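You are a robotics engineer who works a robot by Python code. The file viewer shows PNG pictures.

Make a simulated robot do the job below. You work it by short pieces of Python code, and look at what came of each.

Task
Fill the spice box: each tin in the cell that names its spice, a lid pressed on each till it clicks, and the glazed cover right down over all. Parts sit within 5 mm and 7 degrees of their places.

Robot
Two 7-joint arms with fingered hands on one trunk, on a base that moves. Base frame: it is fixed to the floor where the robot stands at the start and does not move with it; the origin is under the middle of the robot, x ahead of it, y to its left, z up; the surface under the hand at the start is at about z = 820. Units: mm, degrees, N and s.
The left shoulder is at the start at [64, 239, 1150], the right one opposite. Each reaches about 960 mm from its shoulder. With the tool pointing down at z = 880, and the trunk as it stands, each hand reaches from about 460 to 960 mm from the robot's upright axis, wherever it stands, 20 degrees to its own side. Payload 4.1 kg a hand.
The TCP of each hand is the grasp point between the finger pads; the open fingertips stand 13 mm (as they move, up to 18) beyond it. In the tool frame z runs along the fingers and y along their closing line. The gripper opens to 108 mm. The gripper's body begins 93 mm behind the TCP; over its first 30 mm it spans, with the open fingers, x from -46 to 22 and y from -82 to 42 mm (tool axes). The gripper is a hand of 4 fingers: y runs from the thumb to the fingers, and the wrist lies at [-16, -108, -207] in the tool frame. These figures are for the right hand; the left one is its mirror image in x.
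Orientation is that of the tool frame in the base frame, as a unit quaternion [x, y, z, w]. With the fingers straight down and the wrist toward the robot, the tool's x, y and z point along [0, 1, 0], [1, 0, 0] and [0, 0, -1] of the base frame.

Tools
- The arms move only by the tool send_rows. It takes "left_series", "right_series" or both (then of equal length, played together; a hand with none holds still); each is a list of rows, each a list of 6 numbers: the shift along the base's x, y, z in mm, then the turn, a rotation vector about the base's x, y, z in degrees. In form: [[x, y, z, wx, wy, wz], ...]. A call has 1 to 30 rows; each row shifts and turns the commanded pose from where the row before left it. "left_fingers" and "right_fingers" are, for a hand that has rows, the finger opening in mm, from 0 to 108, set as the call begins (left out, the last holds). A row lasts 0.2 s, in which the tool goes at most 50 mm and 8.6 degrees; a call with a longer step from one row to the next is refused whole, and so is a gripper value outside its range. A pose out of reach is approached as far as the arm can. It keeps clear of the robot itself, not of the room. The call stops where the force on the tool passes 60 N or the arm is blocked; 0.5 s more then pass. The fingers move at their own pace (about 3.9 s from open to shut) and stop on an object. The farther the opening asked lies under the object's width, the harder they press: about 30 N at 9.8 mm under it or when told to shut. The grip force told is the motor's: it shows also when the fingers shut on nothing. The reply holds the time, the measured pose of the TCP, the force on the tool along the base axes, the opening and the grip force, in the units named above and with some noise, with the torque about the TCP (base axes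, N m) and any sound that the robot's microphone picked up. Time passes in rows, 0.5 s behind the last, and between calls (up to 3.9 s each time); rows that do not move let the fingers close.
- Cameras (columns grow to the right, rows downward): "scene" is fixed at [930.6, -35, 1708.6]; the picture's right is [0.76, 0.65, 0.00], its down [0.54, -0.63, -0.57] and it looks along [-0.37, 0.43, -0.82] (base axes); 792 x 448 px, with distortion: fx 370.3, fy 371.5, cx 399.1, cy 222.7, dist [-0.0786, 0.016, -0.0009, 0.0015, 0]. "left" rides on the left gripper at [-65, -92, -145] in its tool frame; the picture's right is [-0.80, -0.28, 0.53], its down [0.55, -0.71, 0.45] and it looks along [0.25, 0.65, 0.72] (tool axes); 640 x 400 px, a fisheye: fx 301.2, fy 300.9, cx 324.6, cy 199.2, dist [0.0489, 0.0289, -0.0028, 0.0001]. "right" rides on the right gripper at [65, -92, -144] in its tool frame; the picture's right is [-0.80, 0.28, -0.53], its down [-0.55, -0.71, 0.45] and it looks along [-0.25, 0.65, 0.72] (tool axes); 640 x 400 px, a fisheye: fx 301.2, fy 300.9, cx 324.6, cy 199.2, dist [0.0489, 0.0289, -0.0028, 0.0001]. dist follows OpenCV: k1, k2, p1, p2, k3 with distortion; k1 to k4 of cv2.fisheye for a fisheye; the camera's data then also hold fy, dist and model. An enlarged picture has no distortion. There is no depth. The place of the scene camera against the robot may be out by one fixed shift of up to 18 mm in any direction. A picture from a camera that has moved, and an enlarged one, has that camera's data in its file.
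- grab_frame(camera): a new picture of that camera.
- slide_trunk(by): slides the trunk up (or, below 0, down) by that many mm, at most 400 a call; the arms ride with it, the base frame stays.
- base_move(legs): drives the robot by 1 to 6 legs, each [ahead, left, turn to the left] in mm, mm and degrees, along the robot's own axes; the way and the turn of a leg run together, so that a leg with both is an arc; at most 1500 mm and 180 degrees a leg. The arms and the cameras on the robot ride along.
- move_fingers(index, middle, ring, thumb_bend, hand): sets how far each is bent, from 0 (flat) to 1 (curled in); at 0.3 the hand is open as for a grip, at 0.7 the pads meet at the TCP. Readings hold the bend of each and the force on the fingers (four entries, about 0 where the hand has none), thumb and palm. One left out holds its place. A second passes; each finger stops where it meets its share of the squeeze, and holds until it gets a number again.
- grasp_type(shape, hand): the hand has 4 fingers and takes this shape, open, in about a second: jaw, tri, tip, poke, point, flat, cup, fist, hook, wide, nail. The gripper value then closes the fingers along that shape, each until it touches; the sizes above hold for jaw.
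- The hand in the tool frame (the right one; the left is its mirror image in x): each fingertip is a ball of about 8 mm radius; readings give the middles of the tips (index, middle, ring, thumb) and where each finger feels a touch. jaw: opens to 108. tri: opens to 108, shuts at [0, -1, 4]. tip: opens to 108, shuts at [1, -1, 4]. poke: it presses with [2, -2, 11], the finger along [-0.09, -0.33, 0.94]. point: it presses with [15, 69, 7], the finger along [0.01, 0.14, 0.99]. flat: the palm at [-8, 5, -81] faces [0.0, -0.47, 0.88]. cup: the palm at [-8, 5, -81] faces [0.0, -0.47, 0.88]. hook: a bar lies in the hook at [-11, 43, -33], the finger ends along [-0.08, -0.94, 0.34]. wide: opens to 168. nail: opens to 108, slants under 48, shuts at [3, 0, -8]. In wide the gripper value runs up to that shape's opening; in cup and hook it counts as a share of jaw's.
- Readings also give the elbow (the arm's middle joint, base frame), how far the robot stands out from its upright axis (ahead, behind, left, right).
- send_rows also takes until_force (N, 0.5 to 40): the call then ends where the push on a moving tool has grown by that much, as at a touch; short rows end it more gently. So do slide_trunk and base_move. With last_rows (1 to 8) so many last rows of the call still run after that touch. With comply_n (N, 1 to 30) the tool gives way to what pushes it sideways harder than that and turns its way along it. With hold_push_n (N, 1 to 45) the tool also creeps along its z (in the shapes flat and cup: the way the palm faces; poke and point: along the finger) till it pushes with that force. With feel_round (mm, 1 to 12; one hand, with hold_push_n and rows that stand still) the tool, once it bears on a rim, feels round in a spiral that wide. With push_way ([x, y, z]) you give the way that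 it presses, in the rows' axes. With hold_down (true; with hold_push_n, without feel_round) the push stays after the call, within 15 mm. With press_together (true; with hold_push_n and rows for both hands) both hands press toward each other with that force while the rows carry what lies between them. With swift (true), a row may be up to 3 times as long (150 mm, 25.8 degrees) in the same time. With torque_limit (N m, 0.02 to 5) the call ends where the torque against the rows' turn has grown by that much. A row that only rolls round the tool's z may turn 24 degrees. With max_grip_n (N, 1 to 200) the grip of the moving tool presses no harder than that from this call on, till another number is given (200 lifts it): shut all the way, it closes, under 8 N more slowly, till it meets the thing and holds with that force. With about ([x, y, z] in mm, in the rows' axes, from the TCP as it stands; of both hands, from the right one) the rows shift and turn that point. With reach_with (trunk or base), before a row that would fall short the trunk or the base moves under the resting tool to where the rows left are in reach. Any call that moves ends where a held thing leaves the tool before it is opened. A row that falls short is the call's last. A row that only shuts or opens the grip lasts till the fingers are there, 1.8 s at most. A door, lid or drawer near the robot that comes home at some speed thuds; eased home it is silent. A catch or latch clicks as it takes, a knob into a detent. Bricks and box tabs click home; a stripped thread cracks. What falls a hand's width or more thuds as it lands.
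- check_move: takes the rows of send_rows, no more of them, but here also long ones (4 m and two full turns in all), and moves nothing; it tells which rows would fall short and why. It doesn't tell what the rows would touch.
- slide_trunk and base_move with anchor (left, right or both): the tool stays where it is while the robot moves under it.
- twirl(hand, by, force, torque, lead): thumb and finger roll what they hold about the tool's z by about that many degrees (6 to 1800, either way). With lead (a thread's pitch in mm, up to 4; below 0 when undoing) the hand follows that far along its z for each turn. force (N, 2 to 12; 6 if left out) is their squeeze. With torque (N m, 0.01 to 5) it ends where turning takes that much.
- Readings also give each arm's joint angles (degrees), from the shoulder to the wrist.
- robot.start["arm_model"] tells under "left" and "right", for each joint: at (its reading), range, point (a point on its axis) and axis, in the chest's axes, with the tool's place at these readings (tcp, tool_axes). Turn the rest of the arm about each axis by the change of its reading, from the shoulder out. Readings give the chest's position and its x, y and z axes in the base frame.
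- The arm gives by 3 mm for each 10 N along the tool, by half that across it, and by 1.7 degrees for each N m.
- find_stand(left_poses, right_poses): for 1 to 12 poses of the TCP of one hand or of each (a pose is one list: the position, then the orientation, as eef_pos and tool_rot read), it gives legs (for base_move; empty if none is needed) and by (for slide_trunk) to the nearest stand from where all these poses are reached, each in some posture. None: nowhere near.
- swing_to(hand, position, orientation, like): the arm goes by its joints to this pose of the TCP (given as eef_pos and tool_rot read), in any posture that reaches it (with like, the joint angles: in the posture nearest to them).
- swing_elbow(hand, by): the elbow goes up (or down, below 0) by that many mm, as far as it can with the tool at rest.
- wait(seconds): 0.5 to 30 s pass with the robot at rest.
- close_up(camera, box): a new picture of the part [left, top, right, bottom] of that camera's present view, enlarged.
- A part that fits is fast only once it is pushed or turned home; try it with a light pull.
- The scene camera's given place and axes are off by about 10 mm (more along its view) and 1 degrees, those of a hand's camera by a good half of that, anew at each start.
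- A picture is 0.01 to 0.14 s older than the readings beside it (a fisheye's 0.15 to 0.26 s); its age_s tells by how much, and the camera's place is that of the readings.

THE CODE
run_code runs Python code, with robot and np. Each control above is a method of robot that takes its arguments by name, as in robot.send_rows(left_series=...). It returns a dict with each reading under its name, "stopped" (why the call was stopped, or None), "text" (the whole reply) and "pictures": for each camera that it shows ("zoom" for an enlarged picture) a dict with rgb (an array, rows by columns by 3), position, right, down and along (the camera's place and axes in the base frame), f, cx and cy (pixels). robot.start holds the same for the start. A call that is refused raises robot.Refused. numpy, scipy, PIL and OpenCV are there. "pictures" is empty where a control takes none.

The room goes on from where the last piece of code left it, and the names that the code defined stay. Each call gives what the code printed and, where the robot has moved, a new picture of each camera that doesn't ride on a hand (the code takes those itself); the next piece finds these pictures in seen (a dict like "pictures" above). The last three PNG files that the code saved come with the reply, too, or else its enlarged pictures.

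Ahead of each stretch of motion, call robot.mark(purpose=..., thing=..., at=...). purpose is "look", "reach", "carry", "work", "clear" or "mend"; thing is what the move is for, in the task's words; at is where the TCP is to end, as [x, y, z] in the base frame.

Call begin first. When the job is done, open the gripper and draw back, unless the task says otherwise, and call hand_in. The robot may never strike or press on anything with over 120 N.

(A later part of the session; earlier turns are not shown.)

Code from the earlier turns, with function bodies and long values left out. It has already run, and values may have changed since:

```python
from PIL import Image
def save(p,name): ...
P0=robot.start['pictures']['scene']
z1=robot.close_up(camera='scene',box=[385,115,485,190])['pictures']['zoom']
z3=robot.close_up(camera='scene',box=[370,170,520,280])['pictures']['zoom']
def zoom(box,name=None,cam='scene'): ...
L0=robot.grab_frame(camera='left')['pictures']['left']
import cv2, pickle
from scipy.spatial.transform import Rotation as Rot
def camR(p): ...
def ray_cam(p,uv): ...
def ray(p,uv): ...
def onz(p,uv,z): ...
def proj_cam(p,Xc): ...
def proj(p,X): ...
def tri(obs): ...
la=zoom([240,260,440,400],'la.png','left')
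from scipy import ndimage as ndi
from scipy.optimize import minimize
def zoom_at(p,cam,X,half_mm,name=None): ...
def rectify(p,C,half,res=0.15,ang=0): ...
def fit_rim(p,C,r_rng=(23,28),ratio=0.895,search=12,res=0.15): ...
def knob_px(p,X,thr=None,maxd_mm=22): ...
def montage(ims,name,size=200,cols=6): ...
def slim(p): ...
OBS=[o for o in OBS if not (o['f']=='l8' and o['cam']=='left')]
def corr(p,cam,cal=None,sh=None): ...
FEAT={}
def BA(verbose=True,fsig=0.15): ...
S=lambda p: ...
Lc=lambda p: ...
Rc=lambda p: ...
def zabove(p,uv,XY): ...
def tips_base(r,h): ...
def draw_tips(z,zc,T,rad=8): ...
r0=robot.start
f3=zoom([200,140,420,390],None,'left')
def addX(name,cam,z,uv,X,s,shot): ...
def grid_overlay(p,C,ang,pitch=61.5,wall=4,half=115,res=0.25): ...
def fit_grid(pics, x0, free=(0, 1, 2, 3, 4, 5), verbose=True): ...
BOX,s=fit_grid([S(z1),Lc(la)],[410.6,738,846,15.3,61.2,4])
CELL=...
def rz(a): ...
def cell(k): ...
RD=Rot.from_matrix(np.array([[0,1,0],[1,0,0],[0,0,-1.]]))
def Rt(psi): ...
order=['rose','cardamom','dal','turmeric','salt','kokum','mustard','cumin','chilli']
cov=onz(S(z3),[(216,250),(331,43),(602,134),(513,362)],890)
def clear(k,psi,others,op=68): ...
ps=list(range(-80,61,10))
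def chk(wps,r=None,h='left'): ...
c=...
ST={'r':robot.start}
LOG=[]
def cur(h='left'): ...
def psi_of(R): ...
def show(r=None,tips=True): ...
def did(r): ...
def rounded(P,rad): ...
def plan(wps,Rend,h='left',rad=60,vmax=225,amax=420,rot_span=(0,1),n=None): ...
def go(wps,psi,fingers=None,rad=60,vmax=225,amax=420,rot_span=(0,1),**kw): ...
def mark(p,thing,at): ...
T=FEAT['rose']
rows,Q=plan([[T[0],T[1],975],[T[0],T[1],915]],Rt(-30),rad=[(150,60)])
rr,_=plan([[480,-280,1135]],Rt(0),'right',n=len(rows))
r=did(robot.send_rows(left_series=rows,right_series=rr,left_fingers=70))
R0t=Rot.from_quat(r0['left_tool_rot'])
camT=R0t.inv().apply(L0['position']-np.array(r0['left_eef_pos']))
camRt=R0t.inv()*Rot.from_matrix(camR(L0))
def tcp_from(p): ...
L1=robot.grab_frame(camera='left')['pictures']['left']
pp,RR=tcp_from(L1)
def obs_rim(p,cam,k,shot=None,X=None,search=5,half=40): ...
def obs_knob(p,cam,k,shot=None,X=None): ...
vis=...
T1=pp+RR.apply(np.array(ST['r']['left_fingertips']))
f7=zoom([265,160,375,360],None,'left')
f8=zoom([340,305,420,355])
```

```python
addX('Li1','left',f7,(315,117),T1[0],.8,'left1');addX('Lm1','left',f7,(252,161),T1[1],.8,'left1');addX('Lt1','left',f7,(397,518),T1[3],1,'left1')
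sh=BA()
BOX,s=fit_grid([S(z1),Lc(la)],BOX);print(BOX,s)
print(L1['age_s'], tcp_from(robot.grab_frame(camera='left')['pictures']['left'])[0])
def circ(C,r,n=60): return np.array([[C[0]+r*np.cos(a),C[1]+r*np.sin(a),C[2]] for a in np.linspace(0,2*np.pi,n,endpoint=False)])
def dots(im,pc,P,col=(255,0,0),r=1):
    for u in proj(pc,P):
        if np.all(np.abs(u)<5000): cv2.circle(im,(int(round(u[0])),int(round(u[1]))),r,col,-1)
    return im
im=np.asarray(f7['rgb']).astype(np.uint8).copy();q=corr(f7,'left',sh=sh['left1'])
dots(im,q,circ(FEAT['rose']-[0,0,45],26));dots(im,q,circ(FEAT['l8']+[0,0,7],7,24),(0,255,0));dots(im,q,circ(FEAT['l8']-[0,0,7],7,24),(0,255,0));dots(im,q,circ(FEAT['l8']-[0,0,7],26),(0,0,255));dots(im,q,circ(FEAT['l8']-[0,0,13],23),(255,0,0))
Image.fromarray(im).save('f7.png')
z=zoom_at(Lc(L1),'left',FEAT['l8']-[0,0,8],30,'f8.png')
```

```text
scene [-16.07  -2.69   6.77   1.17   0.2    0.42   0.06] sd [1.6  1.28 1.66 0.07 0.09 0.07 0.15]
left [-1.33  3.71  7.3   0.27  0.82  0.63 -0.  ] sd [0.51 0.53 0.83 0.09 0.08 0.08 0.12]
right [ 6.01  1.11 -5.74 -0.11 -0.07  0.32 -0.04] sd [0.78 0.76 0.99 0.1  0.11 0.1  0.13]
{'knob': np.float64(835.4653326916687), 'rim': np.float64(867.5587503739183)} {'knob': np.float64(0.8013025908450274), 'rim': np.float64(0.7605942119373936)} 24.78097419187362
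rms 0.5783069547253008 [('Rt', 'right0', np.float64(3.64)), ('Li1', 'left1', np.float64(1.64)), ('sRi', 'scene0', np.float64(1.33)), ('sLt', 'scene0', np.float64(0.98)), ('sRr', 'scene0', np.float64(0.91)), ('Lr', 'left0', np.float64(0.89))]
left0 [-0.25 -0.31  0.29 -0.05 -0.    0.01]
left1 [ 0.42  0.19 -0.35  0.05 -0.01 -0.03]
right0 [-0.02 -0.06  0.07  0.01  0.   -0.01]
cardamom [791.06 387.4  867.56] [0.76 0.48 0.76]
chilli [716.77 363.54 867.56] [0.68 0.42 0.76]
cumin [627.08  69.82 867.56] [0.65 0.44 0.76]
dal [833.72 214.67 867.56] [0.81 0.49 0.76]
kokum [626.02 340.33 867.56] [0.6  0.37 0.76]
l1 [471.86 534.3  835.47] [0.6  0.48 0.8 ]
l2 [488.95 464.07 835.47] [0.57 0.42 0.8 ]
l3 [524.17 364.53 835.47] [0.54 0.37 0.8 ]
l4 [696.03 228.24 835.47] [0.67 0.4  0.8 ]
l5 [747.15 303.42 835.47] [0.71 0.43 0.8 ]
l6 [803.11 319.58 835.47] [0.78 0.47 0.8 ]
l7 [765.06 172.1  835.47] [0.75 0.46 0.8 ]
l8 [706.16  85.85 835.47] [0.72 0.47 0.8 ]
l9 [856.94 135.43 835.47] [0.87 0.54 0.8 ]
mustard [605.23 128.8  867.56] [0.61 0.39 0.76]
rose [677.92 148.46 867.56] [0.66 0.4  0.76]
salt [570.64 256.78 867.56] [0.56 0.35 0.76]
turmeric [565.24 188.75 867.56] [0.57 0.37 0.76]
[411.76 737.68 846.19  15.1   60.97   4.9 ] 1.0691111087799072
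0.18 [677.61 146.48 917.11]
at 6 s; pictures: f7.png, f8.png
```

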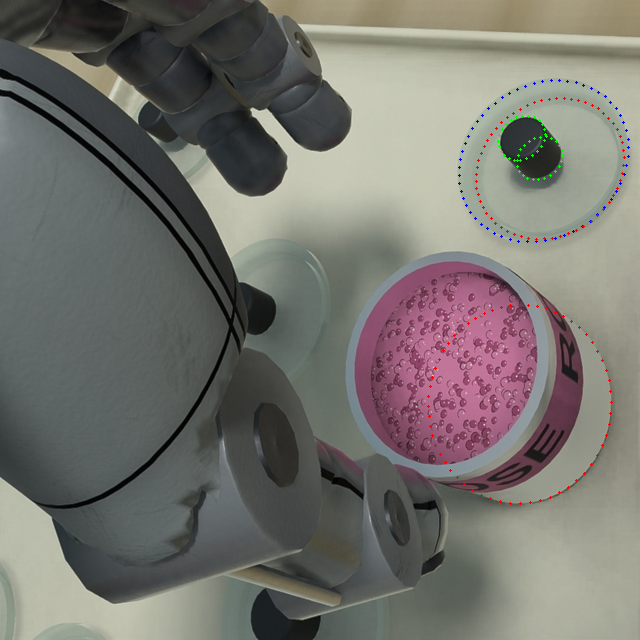

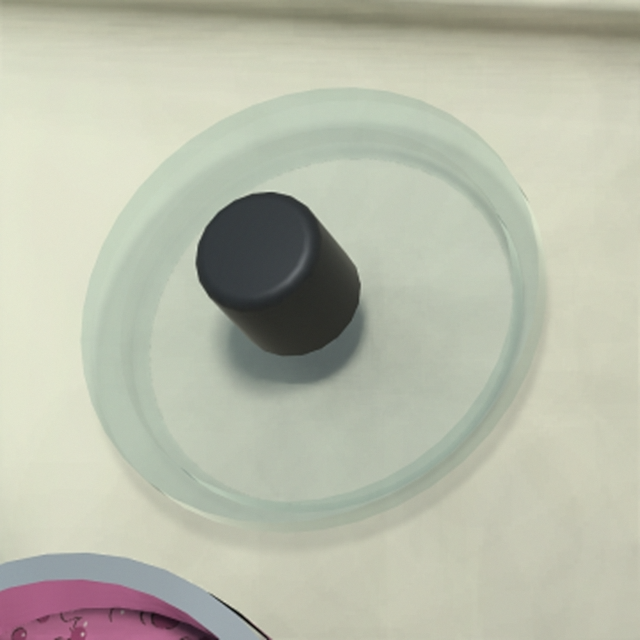

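```python
def look(name=None):
    p=robot.grab_frame(camera='left')['pictures']['left'];ST['pic']=p;pp,RR=tcp_from(p)
    r=dict(ST['r']);r['left_eef_pos']=list(pp);r['left_tool_rot']=list(RR.as_quat());ST['r']=r
    if name: save(p,name)
    return p
BASEKEYS=set(robot.start.keys())|{"left joints allow a turn about the tool's z of","right joints allow a turn about the tool's z of"}
def show(r=None,tips=True):
    r=r or ST['r'];R=Rot.from_quat(r['left_tool_rot'])
    print('t',r['time'],'pos',np.array(r['left_eef_pos']),'psi %.1f'%psi_of(R),'tilt',np.degrees(R.apply([0,0,1])[:2]),'F',r['left_force'],'w',r['left_gripper_width'],'grip',r['left_finger_force'],'stop',r['stopped'])
    if tips: print('   tips',r['left_fingertips'],'ff',r['left_finger forces'])
    ex={k:v for k,v in r.items() if k not in BASEKEYS}
    if ex: print('   extra',ex)
Z6=[0,0,0,0,0,0]
def grip(w,n=1,**kw): return did(robot.send_rows(left_series=[Z6]*n,left_fingers=w,**kw))
look();T=FEAT['rose']
go([[T[0],T[1],885],[T[0],T[1],861]],-30,rad=15);show()
grip(0,max_grip_n=10);show()
p=look('L1.png');print(cur()[0])
Cn,v,zc=obs_rim(p,'left','rose');save(zc,'f7.png');montage([v],'m1.png',400,1)
```

```text
t 7.0 pos [679.7 151.1 861.7] psi -30.2 tilt [0.14 0.21] F [-0.4, -0.1, 0.9] w 69.8 grip 0.0 stop None
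   tips [[-9.7, 43.5, 3.8], [9.7, 43.0, 3.5], [26.9, -7.6, -60.2], [4.9, -42.8, 2.9]] ff [0.0, 0.1, 0.0, 0.0, 0.0, 0.0]
t 8.9 pos [679.6 151.1 861.9] psi -30.2 tilt [0.14 0.21] F [0.2, 0.0, 0.1] w 43.8 grip 10.1 stop None
   tips [[-8.9, 29.2, 3.4], [10.2, 28.8, 3.8], [27.1, -6.4, -65.2], [3.2, -32.6, 3.0]] ff [5.1, 4.3, 0.0, 0.0, 9.1, 0.0]
   extra {'left_mean force': [-0.07, 0.03, 0.05], 'left_touch': [[-8.3, 23.7, 4.0], [7.9, 22.5, 4.0], None, [2.9, -25.7, 2.4]], 'right_mean force': [-0.16, -0.2, 0.01]}
[677.89 150.53 860.79]
  rim left rose [677.14 149.04 867.56] d [-0.77  0.58] r 26.08 23.51 s 6.8
at 9 s; pictures: scene, L1.png, f7.png, m1.png
```

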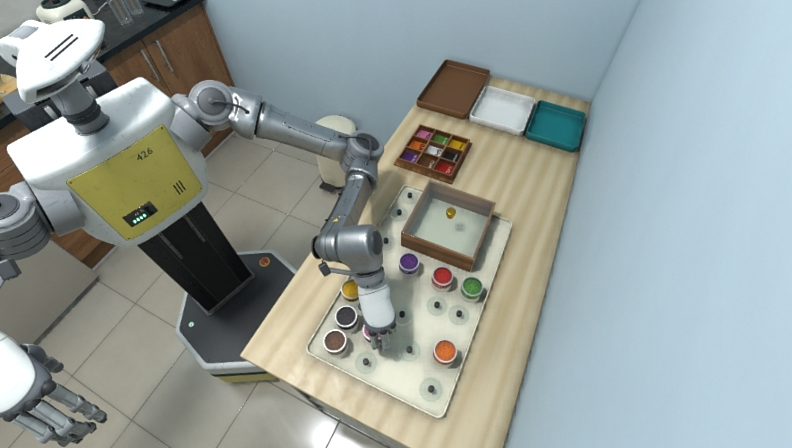

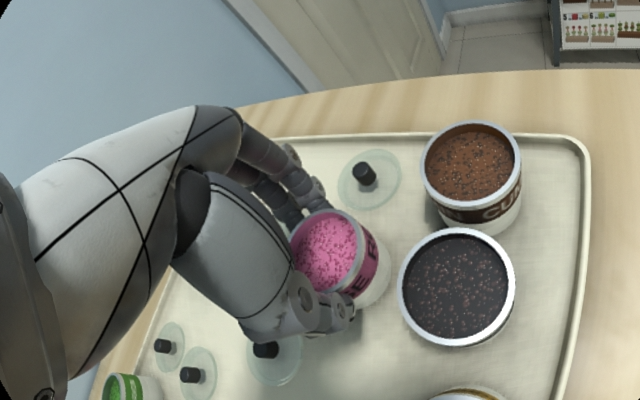

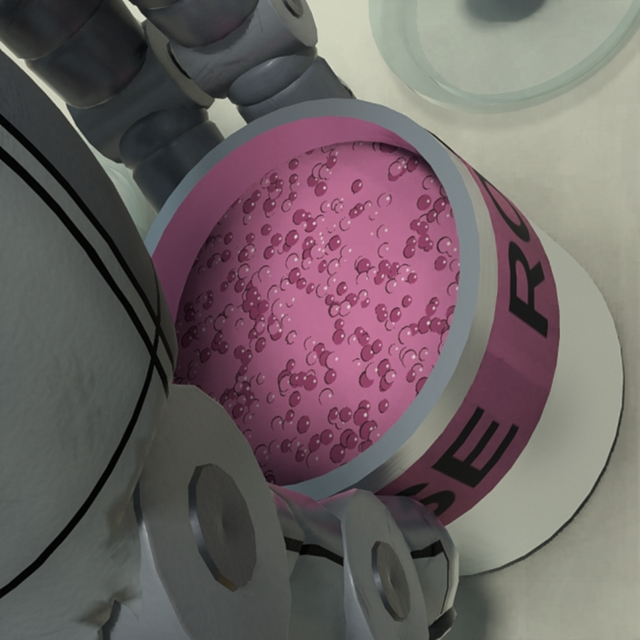

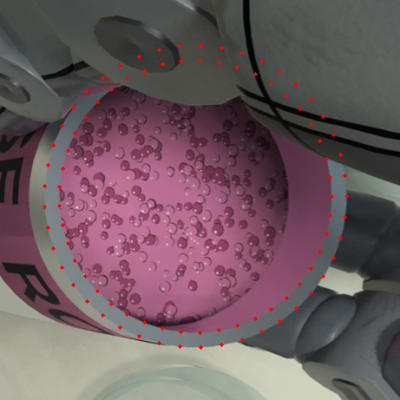

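```python
vis=[obs_rim(p,'left',k,'left2')[1] for k in ('mustard','cumin')]+[obs_knob(p,'left',k,'left2')[1] for k in ('l8','l5','l6')]
for l in LOG: print(l['time'],l['right_eef_pos'],l['right_tool_rot'],l['chest position'],l['chest axes'][2])
pp,RR=cur();HELD=RR.inv().apply(Cn-pp);print('held',HELD)
PS=-30
c=cell('rose')-Rt(PS).apply(HELD)[:2]
mark('carry','rose tin',[c[0],c[1],864])
go([[pp[0],pp[1],960],[c[0],c[1],960],[c[0],c[1],896]],PS,rad=[(55,90),(90,40)]);show()
p=look('L1.png');print(cur()[0],cur()[1].as_quat()*1000)
zb=zoom_at(Lc(p),'left',BOX[:3],110,'f7.png')
zs=zoom([385,108,485,183],'f8.png')
```

```text
rim left mustard [604.43 129.81 867.56] d [-0.8   1.02] r 26.10 23.50 s 17.5
  rim left cumin [626.3   70.69 867.56] d [-0.77  0.87] r 26.12 23.53 s 13.7
  knob left l8 [705.49  86.69 835.47] d [-0.67  0.84]
  knob left l5 [746.16 304.29 835.47] d [-1.    0.87]
  knob left l6 [802.02 320.4  835.47] d [-1.09  0.82]
0.9 [552.1, 108.4, 1135.8] [0.707, 0.707, -0.001, 0.001] [3.1, 2.0, 1148.1] [0.0029, 0.0024, 1.0]
5.7 [478.5, -280.0, 1135.3] [0.707, 0.707, -0.001, 0.0] [4.1, -0.1, 1149.0] [0.0037, -0.0005, 1.0]
7.0 [478.5, -280.1, 1135.2] [0.707, 0.707, -0.001, 0.0] [4.1, -0.1, 1149.0] [0.0037, -0.0006, 1.0]
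8.9 [478.5, -280.1, 1135.2] [0.707, 0.707, -0.001, 0.0] [4.0, -0.1, 1149.0] [0.0037, -0.0006, 1.0]
held [-1.66  0.09 -6.77]
t 14.9 pos [339.  782.4 896.4] psi -30.0 tilt [ 0.06 -0.1 ] F [-0.2, -0.2, -0.9] w 42.6 grip 10.0 stop None
   tips [[-9.8, 29.0, 4.4], [10.2, 28.8, 3.8], [27.0, -4.9, -70.7], [3.2, -32.6, 3.0]] ff [5.3, 4.4, 0.0, 0.0, 9.1, 0.0]
   extra {'left_touch': [[-8.6, 23.9, 3.9], [6.8, 23.3, 3.3], None, [2.0, -25.4, 3.0]]}
[337.65 781.34 896.64] [866.22 499.65  -0.33   1.98]
at 15 s; pictures: scene, L1.png, f7.png, f8.png
```

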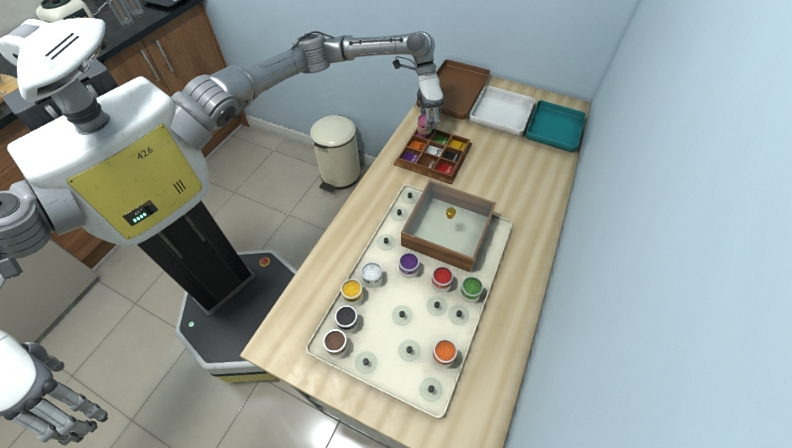

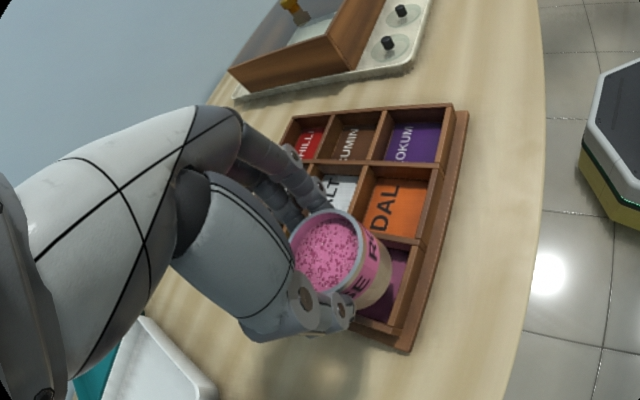

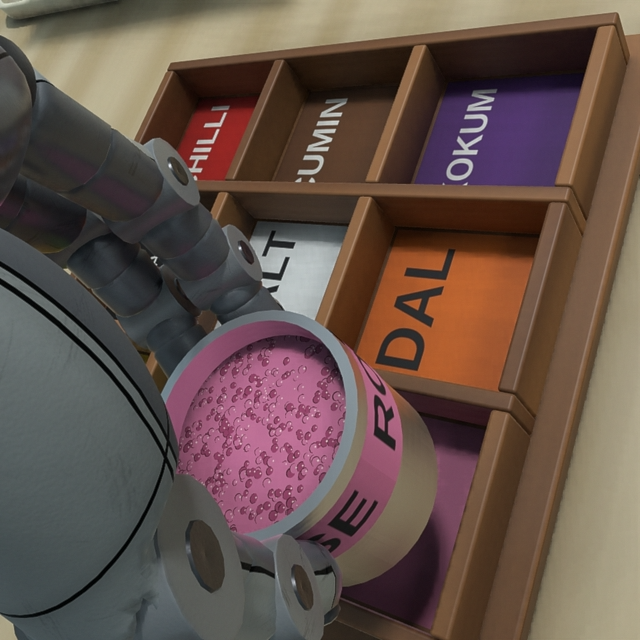

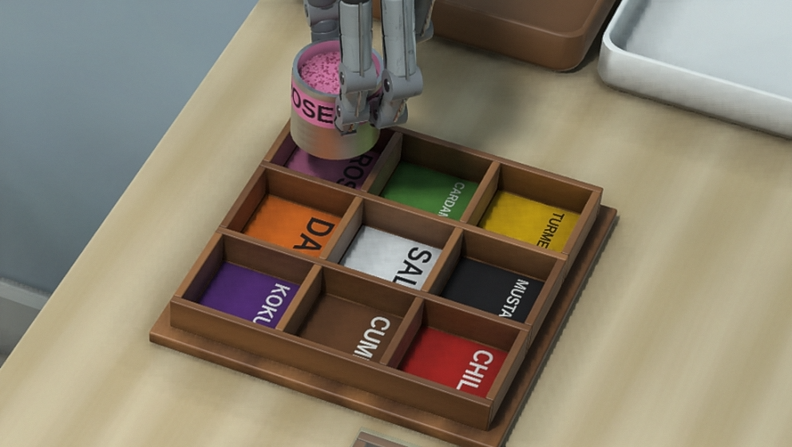

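```python
pp,RR=cur()
B1,s=fit_grid([Lc(zb)],BOX,free=(0,1,2,3));print('hand',B1,s)
B2,s=fit_grid([Lc(zb)],BOX,free=(0,1));print('hand xy',B2,s)
B3,s=fit_grid([Lc(zb),S(zs),S(z1),Lc(la)],BOX);print('all',B3,s)
B4,s=fit_grid([S(zs),S(z1)],BOX,free=(0,1,3,4));print('scene',B4,s)
X=pp+RR.apply(HELD);print('pred',X,'cell',cell('rose'))
C1,v1,zc1=obs_rim(p,'left','held',X=X,search=3)
C2,v2,zc2=obs_rim(P0,'scene','held',X=X,search=3)
print(tri([(zc1,proj(zc1,C1)[0]),(zc2,proj(zc2,C2)[0])]))
im=np.asarray(zc2['rgb']).astype(np.uint8).copy();dots(im,zc2,circ(C2-[0,0,45],26.1));dots(im,zc2,circ(C2,26.1))
im1=np.asarray(zc1['rgb']).astype(np.uint8).copy();dots(im1,zc1,circ(C1-[0,0,45],26.1));dots(im1,zc1,circ(C1,26.1))
montage([v1,v2,im[:,172:619],im1],'m1.png',447,4)
Image.fromarray(grid_overlay(Lc(zb),B1[:3],B1[3],B1[4],B1[5])).save('g1.png')
```

```text
hand [409.75 740.33 847.24  15.13  60.97   4.9 ] 0.47023454308509827
hand xy [410.48 739.76 846.19  15.1   60.97   4.9 ] 0.44445720314979553
all [411.51 737.83 845.84  15.19  61.12   4.88] 2.0531604290008545
scene [411.7  737.43 846.19  15.16  61.1    4.9 ] 1.2691609859466553
pred [336.89 779.88 903.42] cell [337.01 780.66]
  rim left held [336.13 779.67 903.42] d [-0.76 -0.21] r 26.13 23.55 s 7.7
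  rim scene held [336.82 781.23 903.42] d [-0.07  1.35] r 26.05 23.53 s 5.6
(array([336.72, 780.26, 903.47]), [np.float64(0.7603958873335005), np.float64(0.7603958873335679)])
at 15 s; pictures: m1.png, g1.png
```

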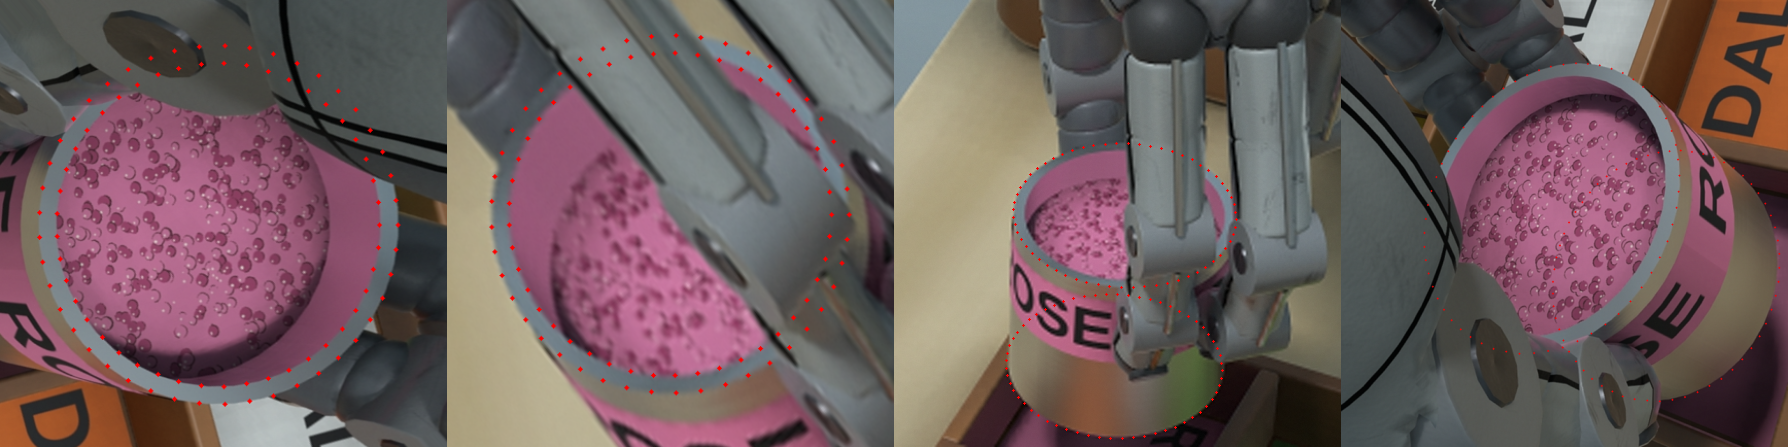

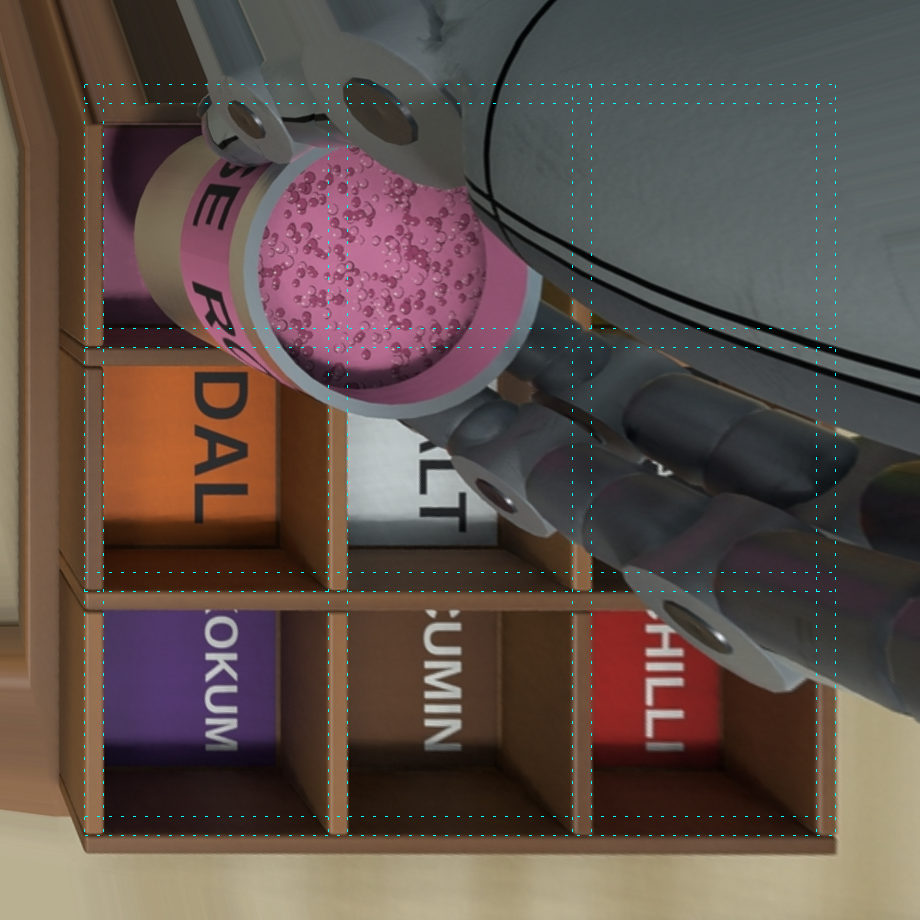

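```python
BOX=B3.copy()
def fit_grid_ms(pics,x0,free=(0,1)):
    best=None
    for du in (-3,0,3):
        for dv in (-3,0,3):
            x=np.array(x0,float);x[:2]+=rz(x[3]).apply([du,dv,0])[:2]
            o=fit_grid(pics,x,free=free)
            if best is None or o[1]>best[1]: best=o
    return best
B1,s=fit_grid_ms([Lc(zb)],BOX,(0,1,2,3));print(B1,s)
print(fit_grid([Lc(zb)],B1,(0,1,2,3,5)))
d=np.array([0.3,-0.8])
rows=[[d[0]*.6,d[1]*.6,-4,0,0,0],[d[0]*.4,d[1]*.4,-5,0,0,0]]+[[0,0,-5,0,0,0]]*4+[[0,0,-3,0,0,0],[0,0,-1.5,0,0,0],[0,0,-1,0,0,0],[0,0,-1,0,0,0],[0,0,-1,0,0,0]]
did(robot.send_rows(left_series=rows,until_force=3));show()
p=look('L1.png');print(cur()[0])
zs=zoom([400,112,460,152],'f8.png')
```

```text
[411.48 735.59 846.69  15.16  61.12   4.88] 0.5457630157470703
(array([411.46, 735.61, 846.77,  15.12,  61.12,   4.69]), np.float64(0.5502447485923767))
t 17.3 pos [339.3 782.7 866.5] psi -30.0 tilt [ 0.06 -0.1 ] F [-0.5, -0.1, 0.4] w 42.6 grip 9.7 stop stopped in row 9 (left hand): the force on the tool changed by as much as was asked; the commanded pose now lies on the row's line, as far along as the tool got
   tips [[-9.8, 29.0, 4.4], [10.2, 28.8, 3.8], [27.0, -4.9, -70.7], [3.2, -32.6, 3.0]] ff [5.3, 4.4, 0.1, 0.1, 9.2, 0.1]
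   extra {'left_touch': [[-9.2, 24.2, 4.8], [7.1, 23.3, 4.2], None, [1.8, -25.3, 2.5]], 'stopped in row 9 (left hand)': "the force on the tool changed by as much as was asked; the commanded pose now lies on the row's line, as far along as the tool got"}
[339.77 781.71 865.71]
at 17 s; pictures: scene, L1.png, f8.png
```

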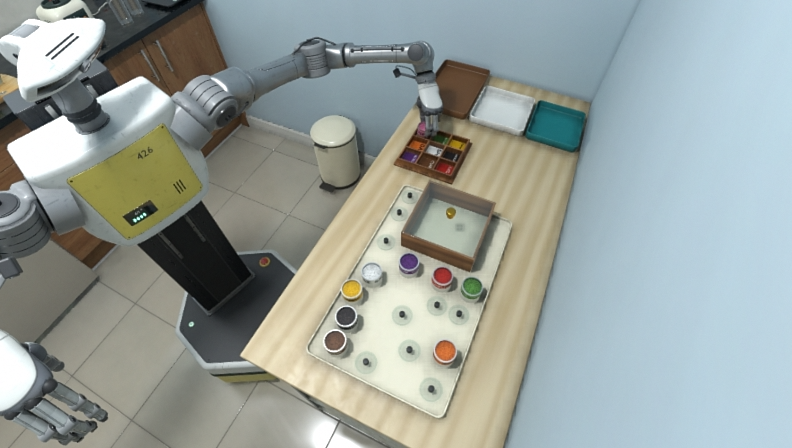

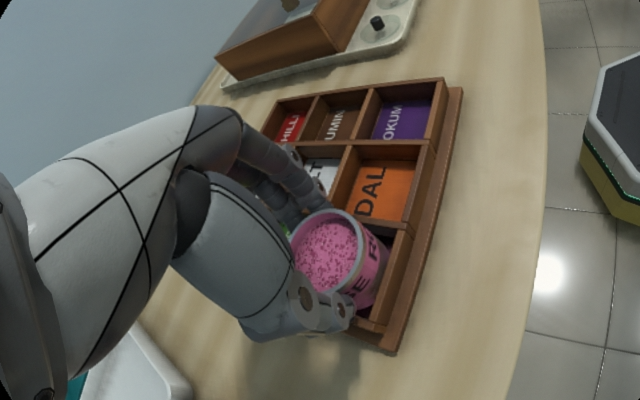

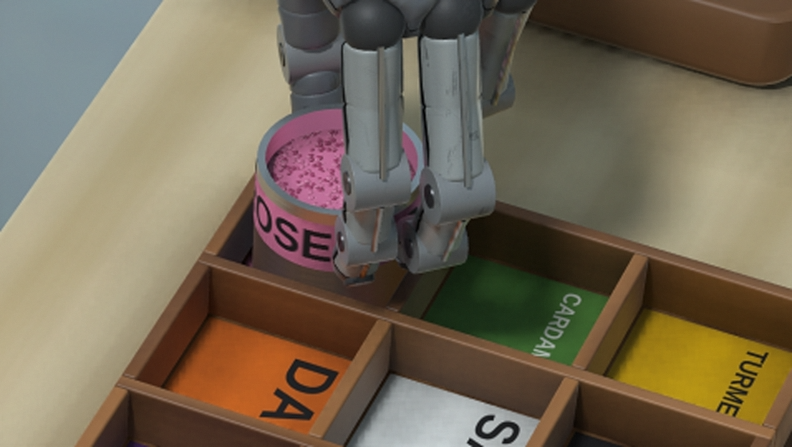

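```python
def look(name=None):
    p=robot.grab_frame(camera='left')['pictures']['left'];ST['pic']=p
    if name: save(p,name)
    return p
def ok():
    if ST['r']['stopped']: raise RuntimeError('stopped: '+str(ST['r']['stopped']))
def release(thing,w=62):
    pp,_=cur();mark('clear',thing,pp+[0,0,60]);grip(w);show(tips=False)
def held_now(k='held',guess=None):
    p=look();pc,Rc_=tcp_from(p);X=pc+Rc_.apply(guess)
    C,v,zc=obs_rim(p,'left',k,X=X,search=5)
    return Rc_.inv().apply(C-pc),C,v,p
def pick_tin(k,psi,zt=945):
    global HELD
    pp,_=cur();T=FEAT[k];g=np.r_[T[:2]-Rt(psi).apply([-.5,0,0])[:2],861.5]
    mark('reach',k+' tin',g)
    go([[pp[0],pp[1],zt],[g[0],g[1],zt],g],psi,rad=[(55,80),(80,50)],rot_span=(.1,.85));show(tips=False);ok()
    e=cur()[0]-g;print('  err',e)
    if np.abs(e).max()>3.5: raise RuntimeError('off')
    grip(0,max_grip_n=10);show();ok()
    HELD,C,v,p=held_now(k,[0,0,cur()[0][2]-0.6-T[2]]);print('  held',HELD)
    return v,p
release('rose tin')
v,p=pick_tin('cardamom',-15,zt=955);save(p,'L1.png')
C,v2,zc=obs_rim(P0,'scene','rose',X=np.r_[cell('rose'),872]);montage([v,v2],'m1.png',300,2)
```

```text
t 18.9 pos [340.  781.7 865.2] psi -30.0 tilt [ 0.06 -0.1 ] F [0.4, -0.4, -0.3] w 62.6 grip 0.0 stop None
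   extra {'left_mean force': [0.09, 0.29, 0.51], 'right_mean force': [-0.12, 0.05, 0.06]}
t 24.0 pos [788.8 387.4 859.1] psi -15.1 tilt [0.02 0.16] F [-0.7, 0.0, 0.1] w 62.2 grip 0.1 stop None
  err [-2.39 -0.48 -2.4 ]
t 25.5 pos [788.7 387.6 858.9] psi -15.1 tilt [0.02 0.16] F [0.3, -0.6, 0.3] w 44.2 grip 10.2 stop None
   tips [[-9.9, 29.2, 4.3], [11.2, 29.3, 4.2], [26.4, -6.5, -65.0], [3.5, -32.1, 4.2]] ff [4.7, 4.6, 0.1, 0.1, 9.1, 0.0]
   extra {'left_mean force': [0.19, -0.05, 0.17], 'left_touch': [[-8.5, 23.9, 3.9], [7.3, 24.4, 4.1], None, [2.3, -25.5, 3.5]], 'right_mean force': [0.08, -0.19, 0.03]}
  rim left cardamom [791.   387.03 868.74] d [1.09 0.08] r 25.98 23.42 s 6.9
  held [ 0.36  1.03 -9.26]
  rim scene rose [336.5  781.91 872.  ] d [-0.01  1.11] r 26.07 23.49 s 8.3
at 26 s; pictures: scene, L1.png, m1.png
```

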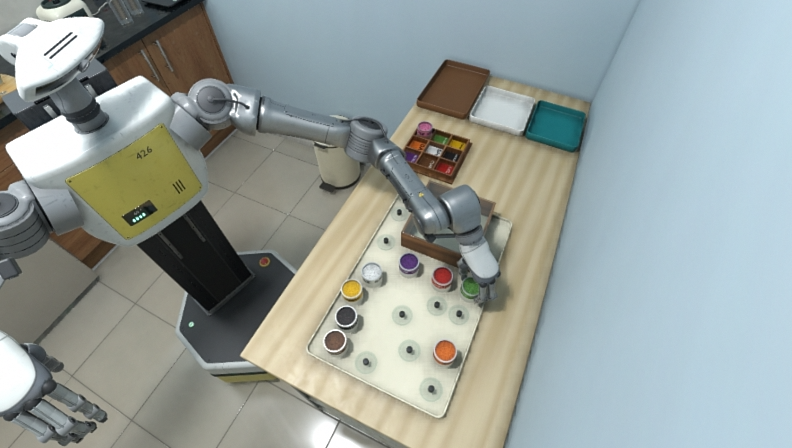

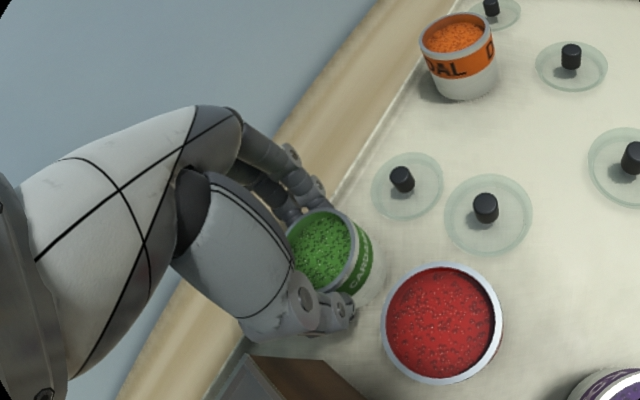

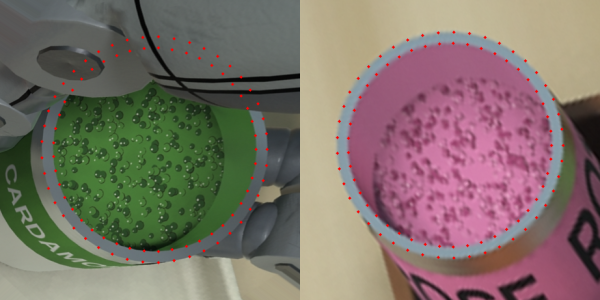

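```python
KN=tri([(S(z3),(418,166)),(Lc(f3),(457,35))]);print('cover knob top',KN)
def depth_fix(zc,C,ro,ri): 
    o=zc['position'];return o+(C-o)*24.8/((ro+ri)/2)
def rim3(p,cam,X,search=4):
    z=zoom_at(corr(p,cam),cam,X,40);zc=corr(z,cam)
    Cn,ro,ri,s,v=fit_rim(zc,np.array(X,float),r_rng=(25.6,26.6),ratio=0.9,search=search)
    return Cn,ro,ri,s,v,zc
def carry_tin(k,zt=960):
    pp,_=cur();c=cell(k)-Rt(PS).apply(HELD)[:2];zh=903+HELD[2]
    mark('carry',k+' tin',[c[0],c[1],872+HELD[2]])
    go([[pp[0],pp[1],zt],[c[0],c[1],zt],[c[0],c[1],zh]],PS,rad=[(min(55,zt-915),90),(90,min(45,zt-920))],rot_span=(.12,.85));show();ok()
    return hover_measure(k)
def hover_measure(k):
    p=look();pc,Rc_=tcp_from(p);pp,RR=cur()
    C1,ro,ri,s,v1,zc1=rim3(p,'left',pc+Rc_.apply(HELD));C1=depth_fix(zc1,C1,ro,ri);H=Rc_.inv().apply(C1-pc)
    Xr=pp+RR.apply(H)
    C2,ro2,ri2,s2,v2,zc2=rim3(P0,'scene',Xr)
    zb=Lc(zoom_at(Lc(p),'left',BOX[:3],110));B,sb=fit_grid_ms([zb],BOX,(0,1))
    e_read=Xr[:2]-cell(k);e_scene=C2[:2]-cell(k);e_hand=C1[:2]-cell(k)-(B[:2]-BOX[:2])
    print('  held',H,'r',round(ro,2),round(ro2,2),'rimz',round(Xr[2],1),'| err read',e_read,'scene',e_scene,'hand',e_hand,'gridshift',B[:2]-BOX[:2])
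    im=np.asarray(zc2['rgb']).astype(np.uint8).copy();dots(im,zc2,circ(C2-[0,0,45],26.1));dots(im,zc2,circ(C2,26.1))
    montage([v1,v2,im[:,172:619],grid_overlay(zb,B[:3],B[3],B[4],B[5])],'m1.png',400,4)
    return np.array([e_read,e_scene,e_hand]),Xr[2]
E,zr=carry_tin('cardamom',zt=985)
```

```text
cover knob top (array([630.49, 510.4 , 914.93]), [np.float64(0.5640607958489805), np.float64(0.5640607958487511)])
t 31.0 pos [394.5 797.8 895.5] psi -29.6 tilt [ 0.02 -0.26] F [0.8, -0.5, -1.1] w 44.1 grip 9.9 stop None
   tips [[-9.9, 29.2, 4.3], [9.1, 28.8, 3.8], [27.1, -5.2, -71.7], [3.5, -32.1, 4.2]] ff [5.1, 4.7, 0.0, 0.0, 9.6, 0.1]
   extra {'left_touch': [[-8.2, 24.3, 4.3], [8.4, 23.9, 4.1], None, [2.3, -26.5, 3.8]]}
  held [ 0.38  0.66 -8.9 ] r 26.03 26.05 rimz 904.4 | err read [-0.24  1.03] scene [-0.62  1.85] hand [-0.    1.29] gridshift [ 1.18 -2.49]
at 31 s; pictures: scene, m1.png
```

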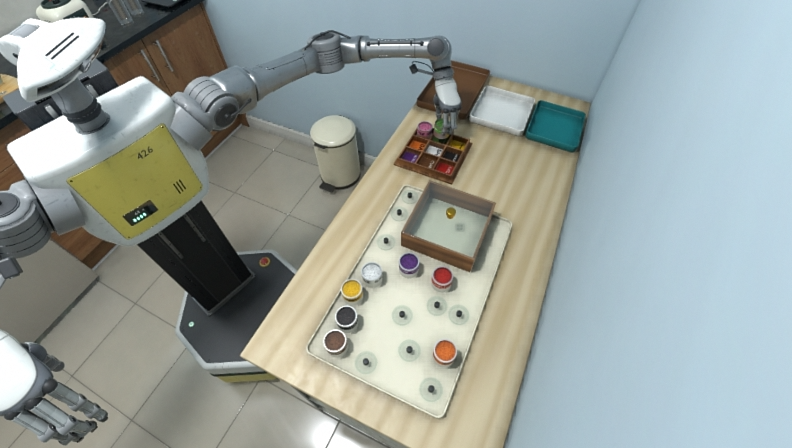

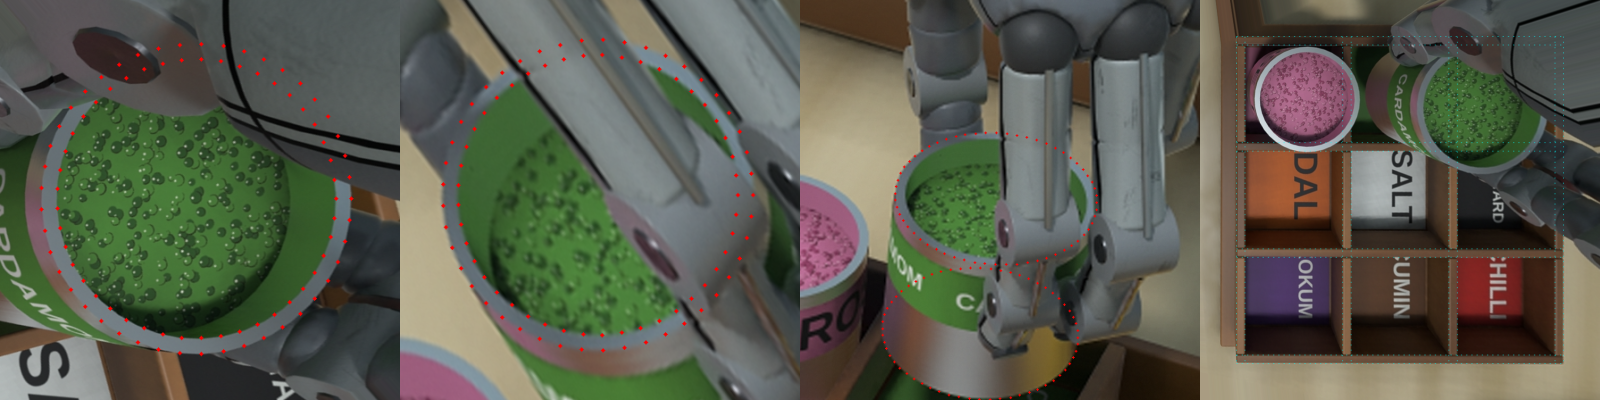

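```python
def lower_rows(d,dz,tail=(3,1.5,1,1,1)):
    main=dz-sum(tail);n=max(2,int(np.ceil(main/4.9)))
    rows=[[0,0,-main/n,0,0,0] for i in range(n)]+[[0,0,-t,0,0,0] for t in tail]
    rows[0][0],rows[0][1]=d[0]*.7,d[1]*.7;rows[1][0],rows[1][1]=d[0]*.3,d[1]*.3
    return [[round(float(a),3) for a in r] for r in rows]
def lower_tin(k,E,zr):
    if np.ptp(E,axis=0).max()>2.5: raise RuntimeError('estimates disagree')
    z0=cur()[0][2]
    did(robot.send_rows(left_series=lower_rows(-E.mean(0),zr-872+2.5),until_force=3));show(tips=False)
    zn=zr-(z0-cur()[0][2]);print('  rim z now',zn)
    if zn>874: raise RuntimeError('not down')
lower_tin('cardamom',E,zr)
release('cardamom tin')
v,p=pick_tin('dal',-25,zt=955)
C,v2,zc=obs_rim(P0,'scene','cardamom',X=np.r_[cell('cardamom'),872])
E,zr=carry_tin('dal',zt=978)
```

```text
t 33.8 pos [395.7 795.8 862.9] psi -29.6 tilt [ 0.02 -0.26] F [-0.5, -0.3, -0.5] w 43.6 grip 9.5 stop stopped in row 11 (left hand): the force on the tool changed by as much as was asked; the commanded pose now lies on the row's line, as far along as the tool got
   extra {'left_touch': [[-8.5, 24.1, 4.1], [7.8, 24.2, 4.6], None, [2.3, -26.2, 2.8]], 'stopped in row 11 (left hand)': "the force on the tool changed by as much as was asked; the commanded pose now lies on the row's line, as far along as the tool got"}
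  rim z now 871.799466342973
t 35.4 pos [394.7 796.1 863.5] psi -29.6 tilt [ 0.02 -0.26] F [0.5, -0.7, 0.0] w 62.0 grip 0.1 stop None
   extra {'left_mean force': [0.22, 0.34, 0.3], 'right_mean force': [-0.18, -0.03, 0.09]}
t 41.0 pos [834.3 216.2 860.6] psi -24.9 tilt [-0.06  0.1 ] F [-0.4, 0.2, 0.3] w 62.1 grip 0.1 stop None
  err [ 0.37  1.07 -0.9 ]
t 42.5 pos [833.5 214.2 859.6] psi -24.9 tilt [-0.06  0.1 ] F [-0.7, 0.6, 0.6] w 44.4 grip 10.0 stop None
   tips [[-8.1, 28.7, 3.8], [9.3, 28.6, 4.3], [26.6, -8.1, -64.9], [3.4, -32.0, 3.0]] ff [4.8, 4.8, 0.1, 0.1, 9.0, 0.1]
   extra {'left_mean force': [0.06, -0.21, 0.02], 'left_touch': [[-8.3, 24.0, 4.5], [7.8, 23.9, 4.1], None, [1.0, -25.6, 3.2]], 'right_mean force': [0.33, 0.19, 0.21]}
  rim left dal [832.92 215.1  867.13] d [ 0.   -0.24] r 25.91 23.35 s 7.7
  held [-0.21  0.1  -8.56]
  rim scene cardamom [395.1  796.87 872.  ] d [-0.4   0.05] r 26.10 23.50 s 10.0
t 48.4 pos [354.3 723.3 894.3] psi -30.4 tilt [0.26 0.01] F [0.4, 0.5, 0.2] w 45.5 grip 9.5 stop None
   tips [[-8.1, 28.7, 3.8], [9.7, 28.9, 3.8], [26.9, -3.5, -70.2], [3.4, -32.0, 3.0]] ff [4.8, 5.0, 0.0, 0.0, 9.5, 0.0]
   extra {'left_touch': [[-8.3, 23.7, 3.7], [7.5, 23.5, 3.9], None, [1.2, -25.9, 3.7]]}
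  held [ 0.46  0.47 -7.87] r 25.97 26.04 rimz 902.2 | err read [2.38 1.64] scene [-1.57  3.44] hand [-0.86  2.93] gridshift [ 1.16 -2.51]
at 48 s; pictures: scene, m1.png
```

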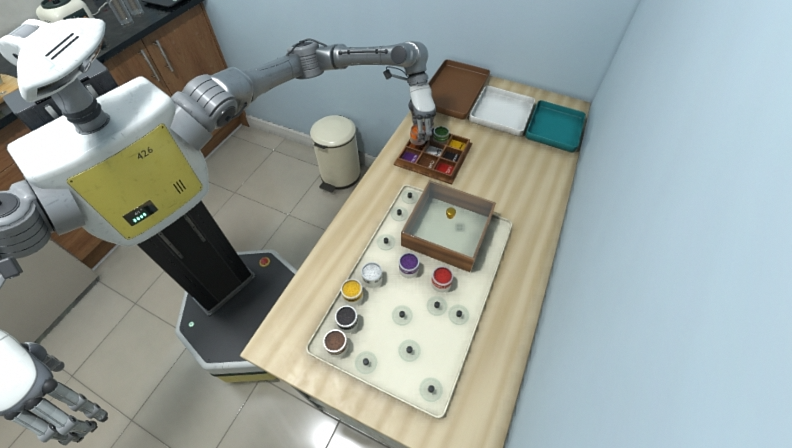

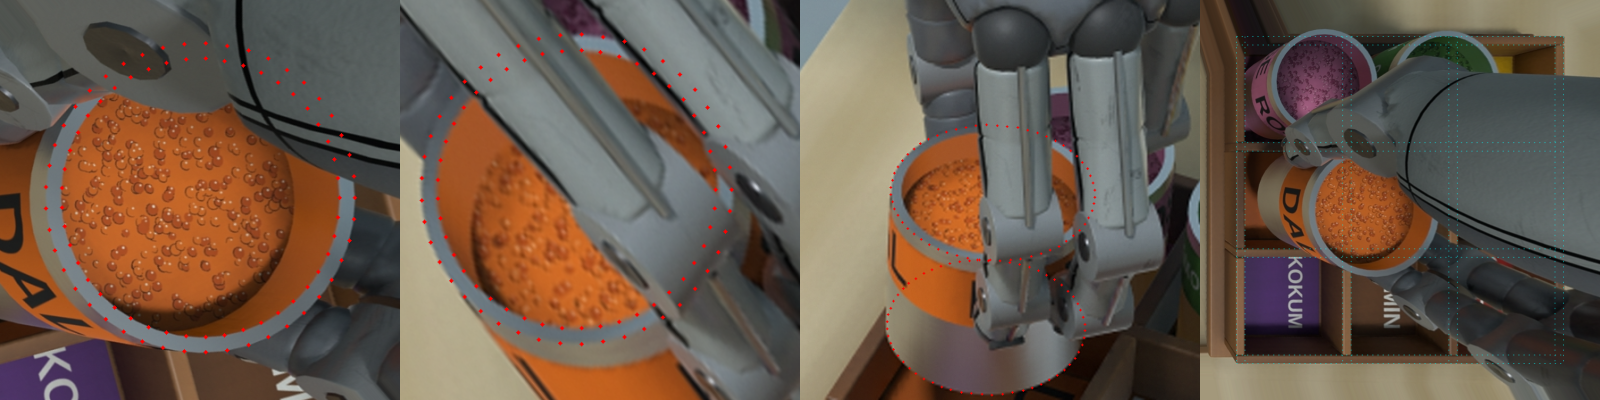

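```python
print(tcp_from(ST['pic'])[0])
E,zr=hover_measure('dal');print(tcp_from(ST['pic'])[0])
for l in LOG[3:]: print(l['time'],l['left_eef_pos'],l['right_eef_pos'],l['chest position'],l['chest axes'][0],l['chest axes'][2],l['robot x, y, heading'],l['left_joint angles'])
```

```text
[352.2  722.08 894.96]
  held [ 0.45  0.43 -7.94] r 25.98 26.03 rimz 902.2 | err read [2.33 1.65] scene [-1.52  3.38] hand [-0.89  2.92] gridshift [ 1.14 -2.49]
[352.2  722.08 894.96]
8.9 [679.6, 151.1, 861.9] [478.5, -280.1, 1135.2] [4.0, -0.1, 1149.0] [1.0, 0.0, -0.0037] [0.0037, -0.0006, 1.0] [0.2, -2.0, -0.1] [47.5, 45.8, -46.8, 109.0, 47.5, -69.9, 32.6]
14.9 [339.0, 782.4, 896.4] [478.1, -277.2, 1136.6] [2.4, 2.4, 1149.1] [1.0, 0.0, -0.002] [0.002, 0.0012, 1.0] [0.2, -2.0, -0.1] [-27.0, 77.0, 38.4, 76.5, 109.1, -79.8, -59.4]
17.3 [339.3, 782.7, 866.5] [478.1, -277.1, 1136.7] [2.4, 2.4, 1149.1] [1.0, 0.0, -0.002] [0.002, 0.0012, 1.0] [0.2, -2.0, -0.1] [-24.8, 75.0, 35.0, 75.6, 107.6, -78.3, -61.1]
18.9 [340.0, 781.7, 865.2] [478.1, -277.2, 1136.7] [2.4, 2.4, 1149.1] [1.0, 0.0, -0.002] [0.002, 0.0012, 1.0] [0.2, -2.0, -0.1] [-24.9, 74.9, 35.0, 75.7, 107.5, -78.3, -61.1]
24.0 [788.8, 387.4, 859.1] [479.0, -277.6, 1136.8] [4.5, -0.9, 1152.0] [1.0, 0.0, -0.0039] [0.0039, -0.0001, 1.0] [0.2, -2.0, -0.1] [48.5, 51.0, -36.1, 77.4, 59.2, -61.4, 11.1]
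25.5 [788.7, 387.6, 858.9] [479.0, -277.5, 1136.8] [4.5, -0.8, 1152.0] [1.0, 0.0, -0.0039] [0.0039, 0.0, 1.0] [0.2, -2.0, -0.1] [48.4, 51.1, -36.1, 77.5, 59.1, -61.4, 11.1]
31.0 [394.5, 797.8, 895.5] [477.9, -278.0, 1137.8] [2.8, 2.3, 1148.6] [1.0, 0.0, -0.0023] [0.0023, 0.0013, 1.0] [0.2, -2.0, -0.1] [-11.8, 83.1, 20.5, 65.1, 113.0, -77.2, -62.4]
33.8 [395.7, 795.8, 862.9] [477.9, -278.0, 1137.8] [2.8, 2.3, 1148.6] [1.0, 0.0, -0.0023] [0.0023, 0.0013, 1.0] [0.2, -2.0, -0.1] [-10.1, 80.4, 18.3, 64.7, 111.0, -75.8, -63.8]
35.4 [394.7, 796.1, 863.5] [477.9, -278.0, 1137.8] [2.7, 2.3, 1148.6] [1.0, 0.0, -0.0023] [0.0023, 0.0013, 1.0] [0.2, -2.0, -0.1] [-10.3, 80.3, 18.4, 64.8, 111.0, -75.8, -63.8]
41.0 [834.3, 216.2, 860.6] [478.7, -278.5, 1137.5] [5.1, -0.4, 1152.9] [1.0, 0.0, -0.0042] [0.0042, -0.0006, 1.0] [0.2, -2.0, -0.1] [58.9, 36.1, -43.1, 69.4, 56.2, -61.9, 10.7]
42.5 [833.5, 214.2, 859.6] [478.6, -278.5, 1137.5] [5.0, -0.4, 1152.9] [1.0, 0.0, -0.0042] [0.0042, -0.0006, 1.0] [0.2, -2.0, -0.1] [58.8, 36.2, -43.1, 69.7, 56.1, -62.0, 10.8]
48.4 [354.3, 723.3, 894.3] [479.0, -276.8, 1138.1] [2.8, 1.2, 1147.9] [1.0, 0.0, -0.002] [0.002, 0.0011, 1.0] [0.2, -2.0, -0.1] [-29.3, 71.6, 41.9, 92.2, 103.4, -77.9, -48.4]
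at 48 s; pictures: m1.png
```

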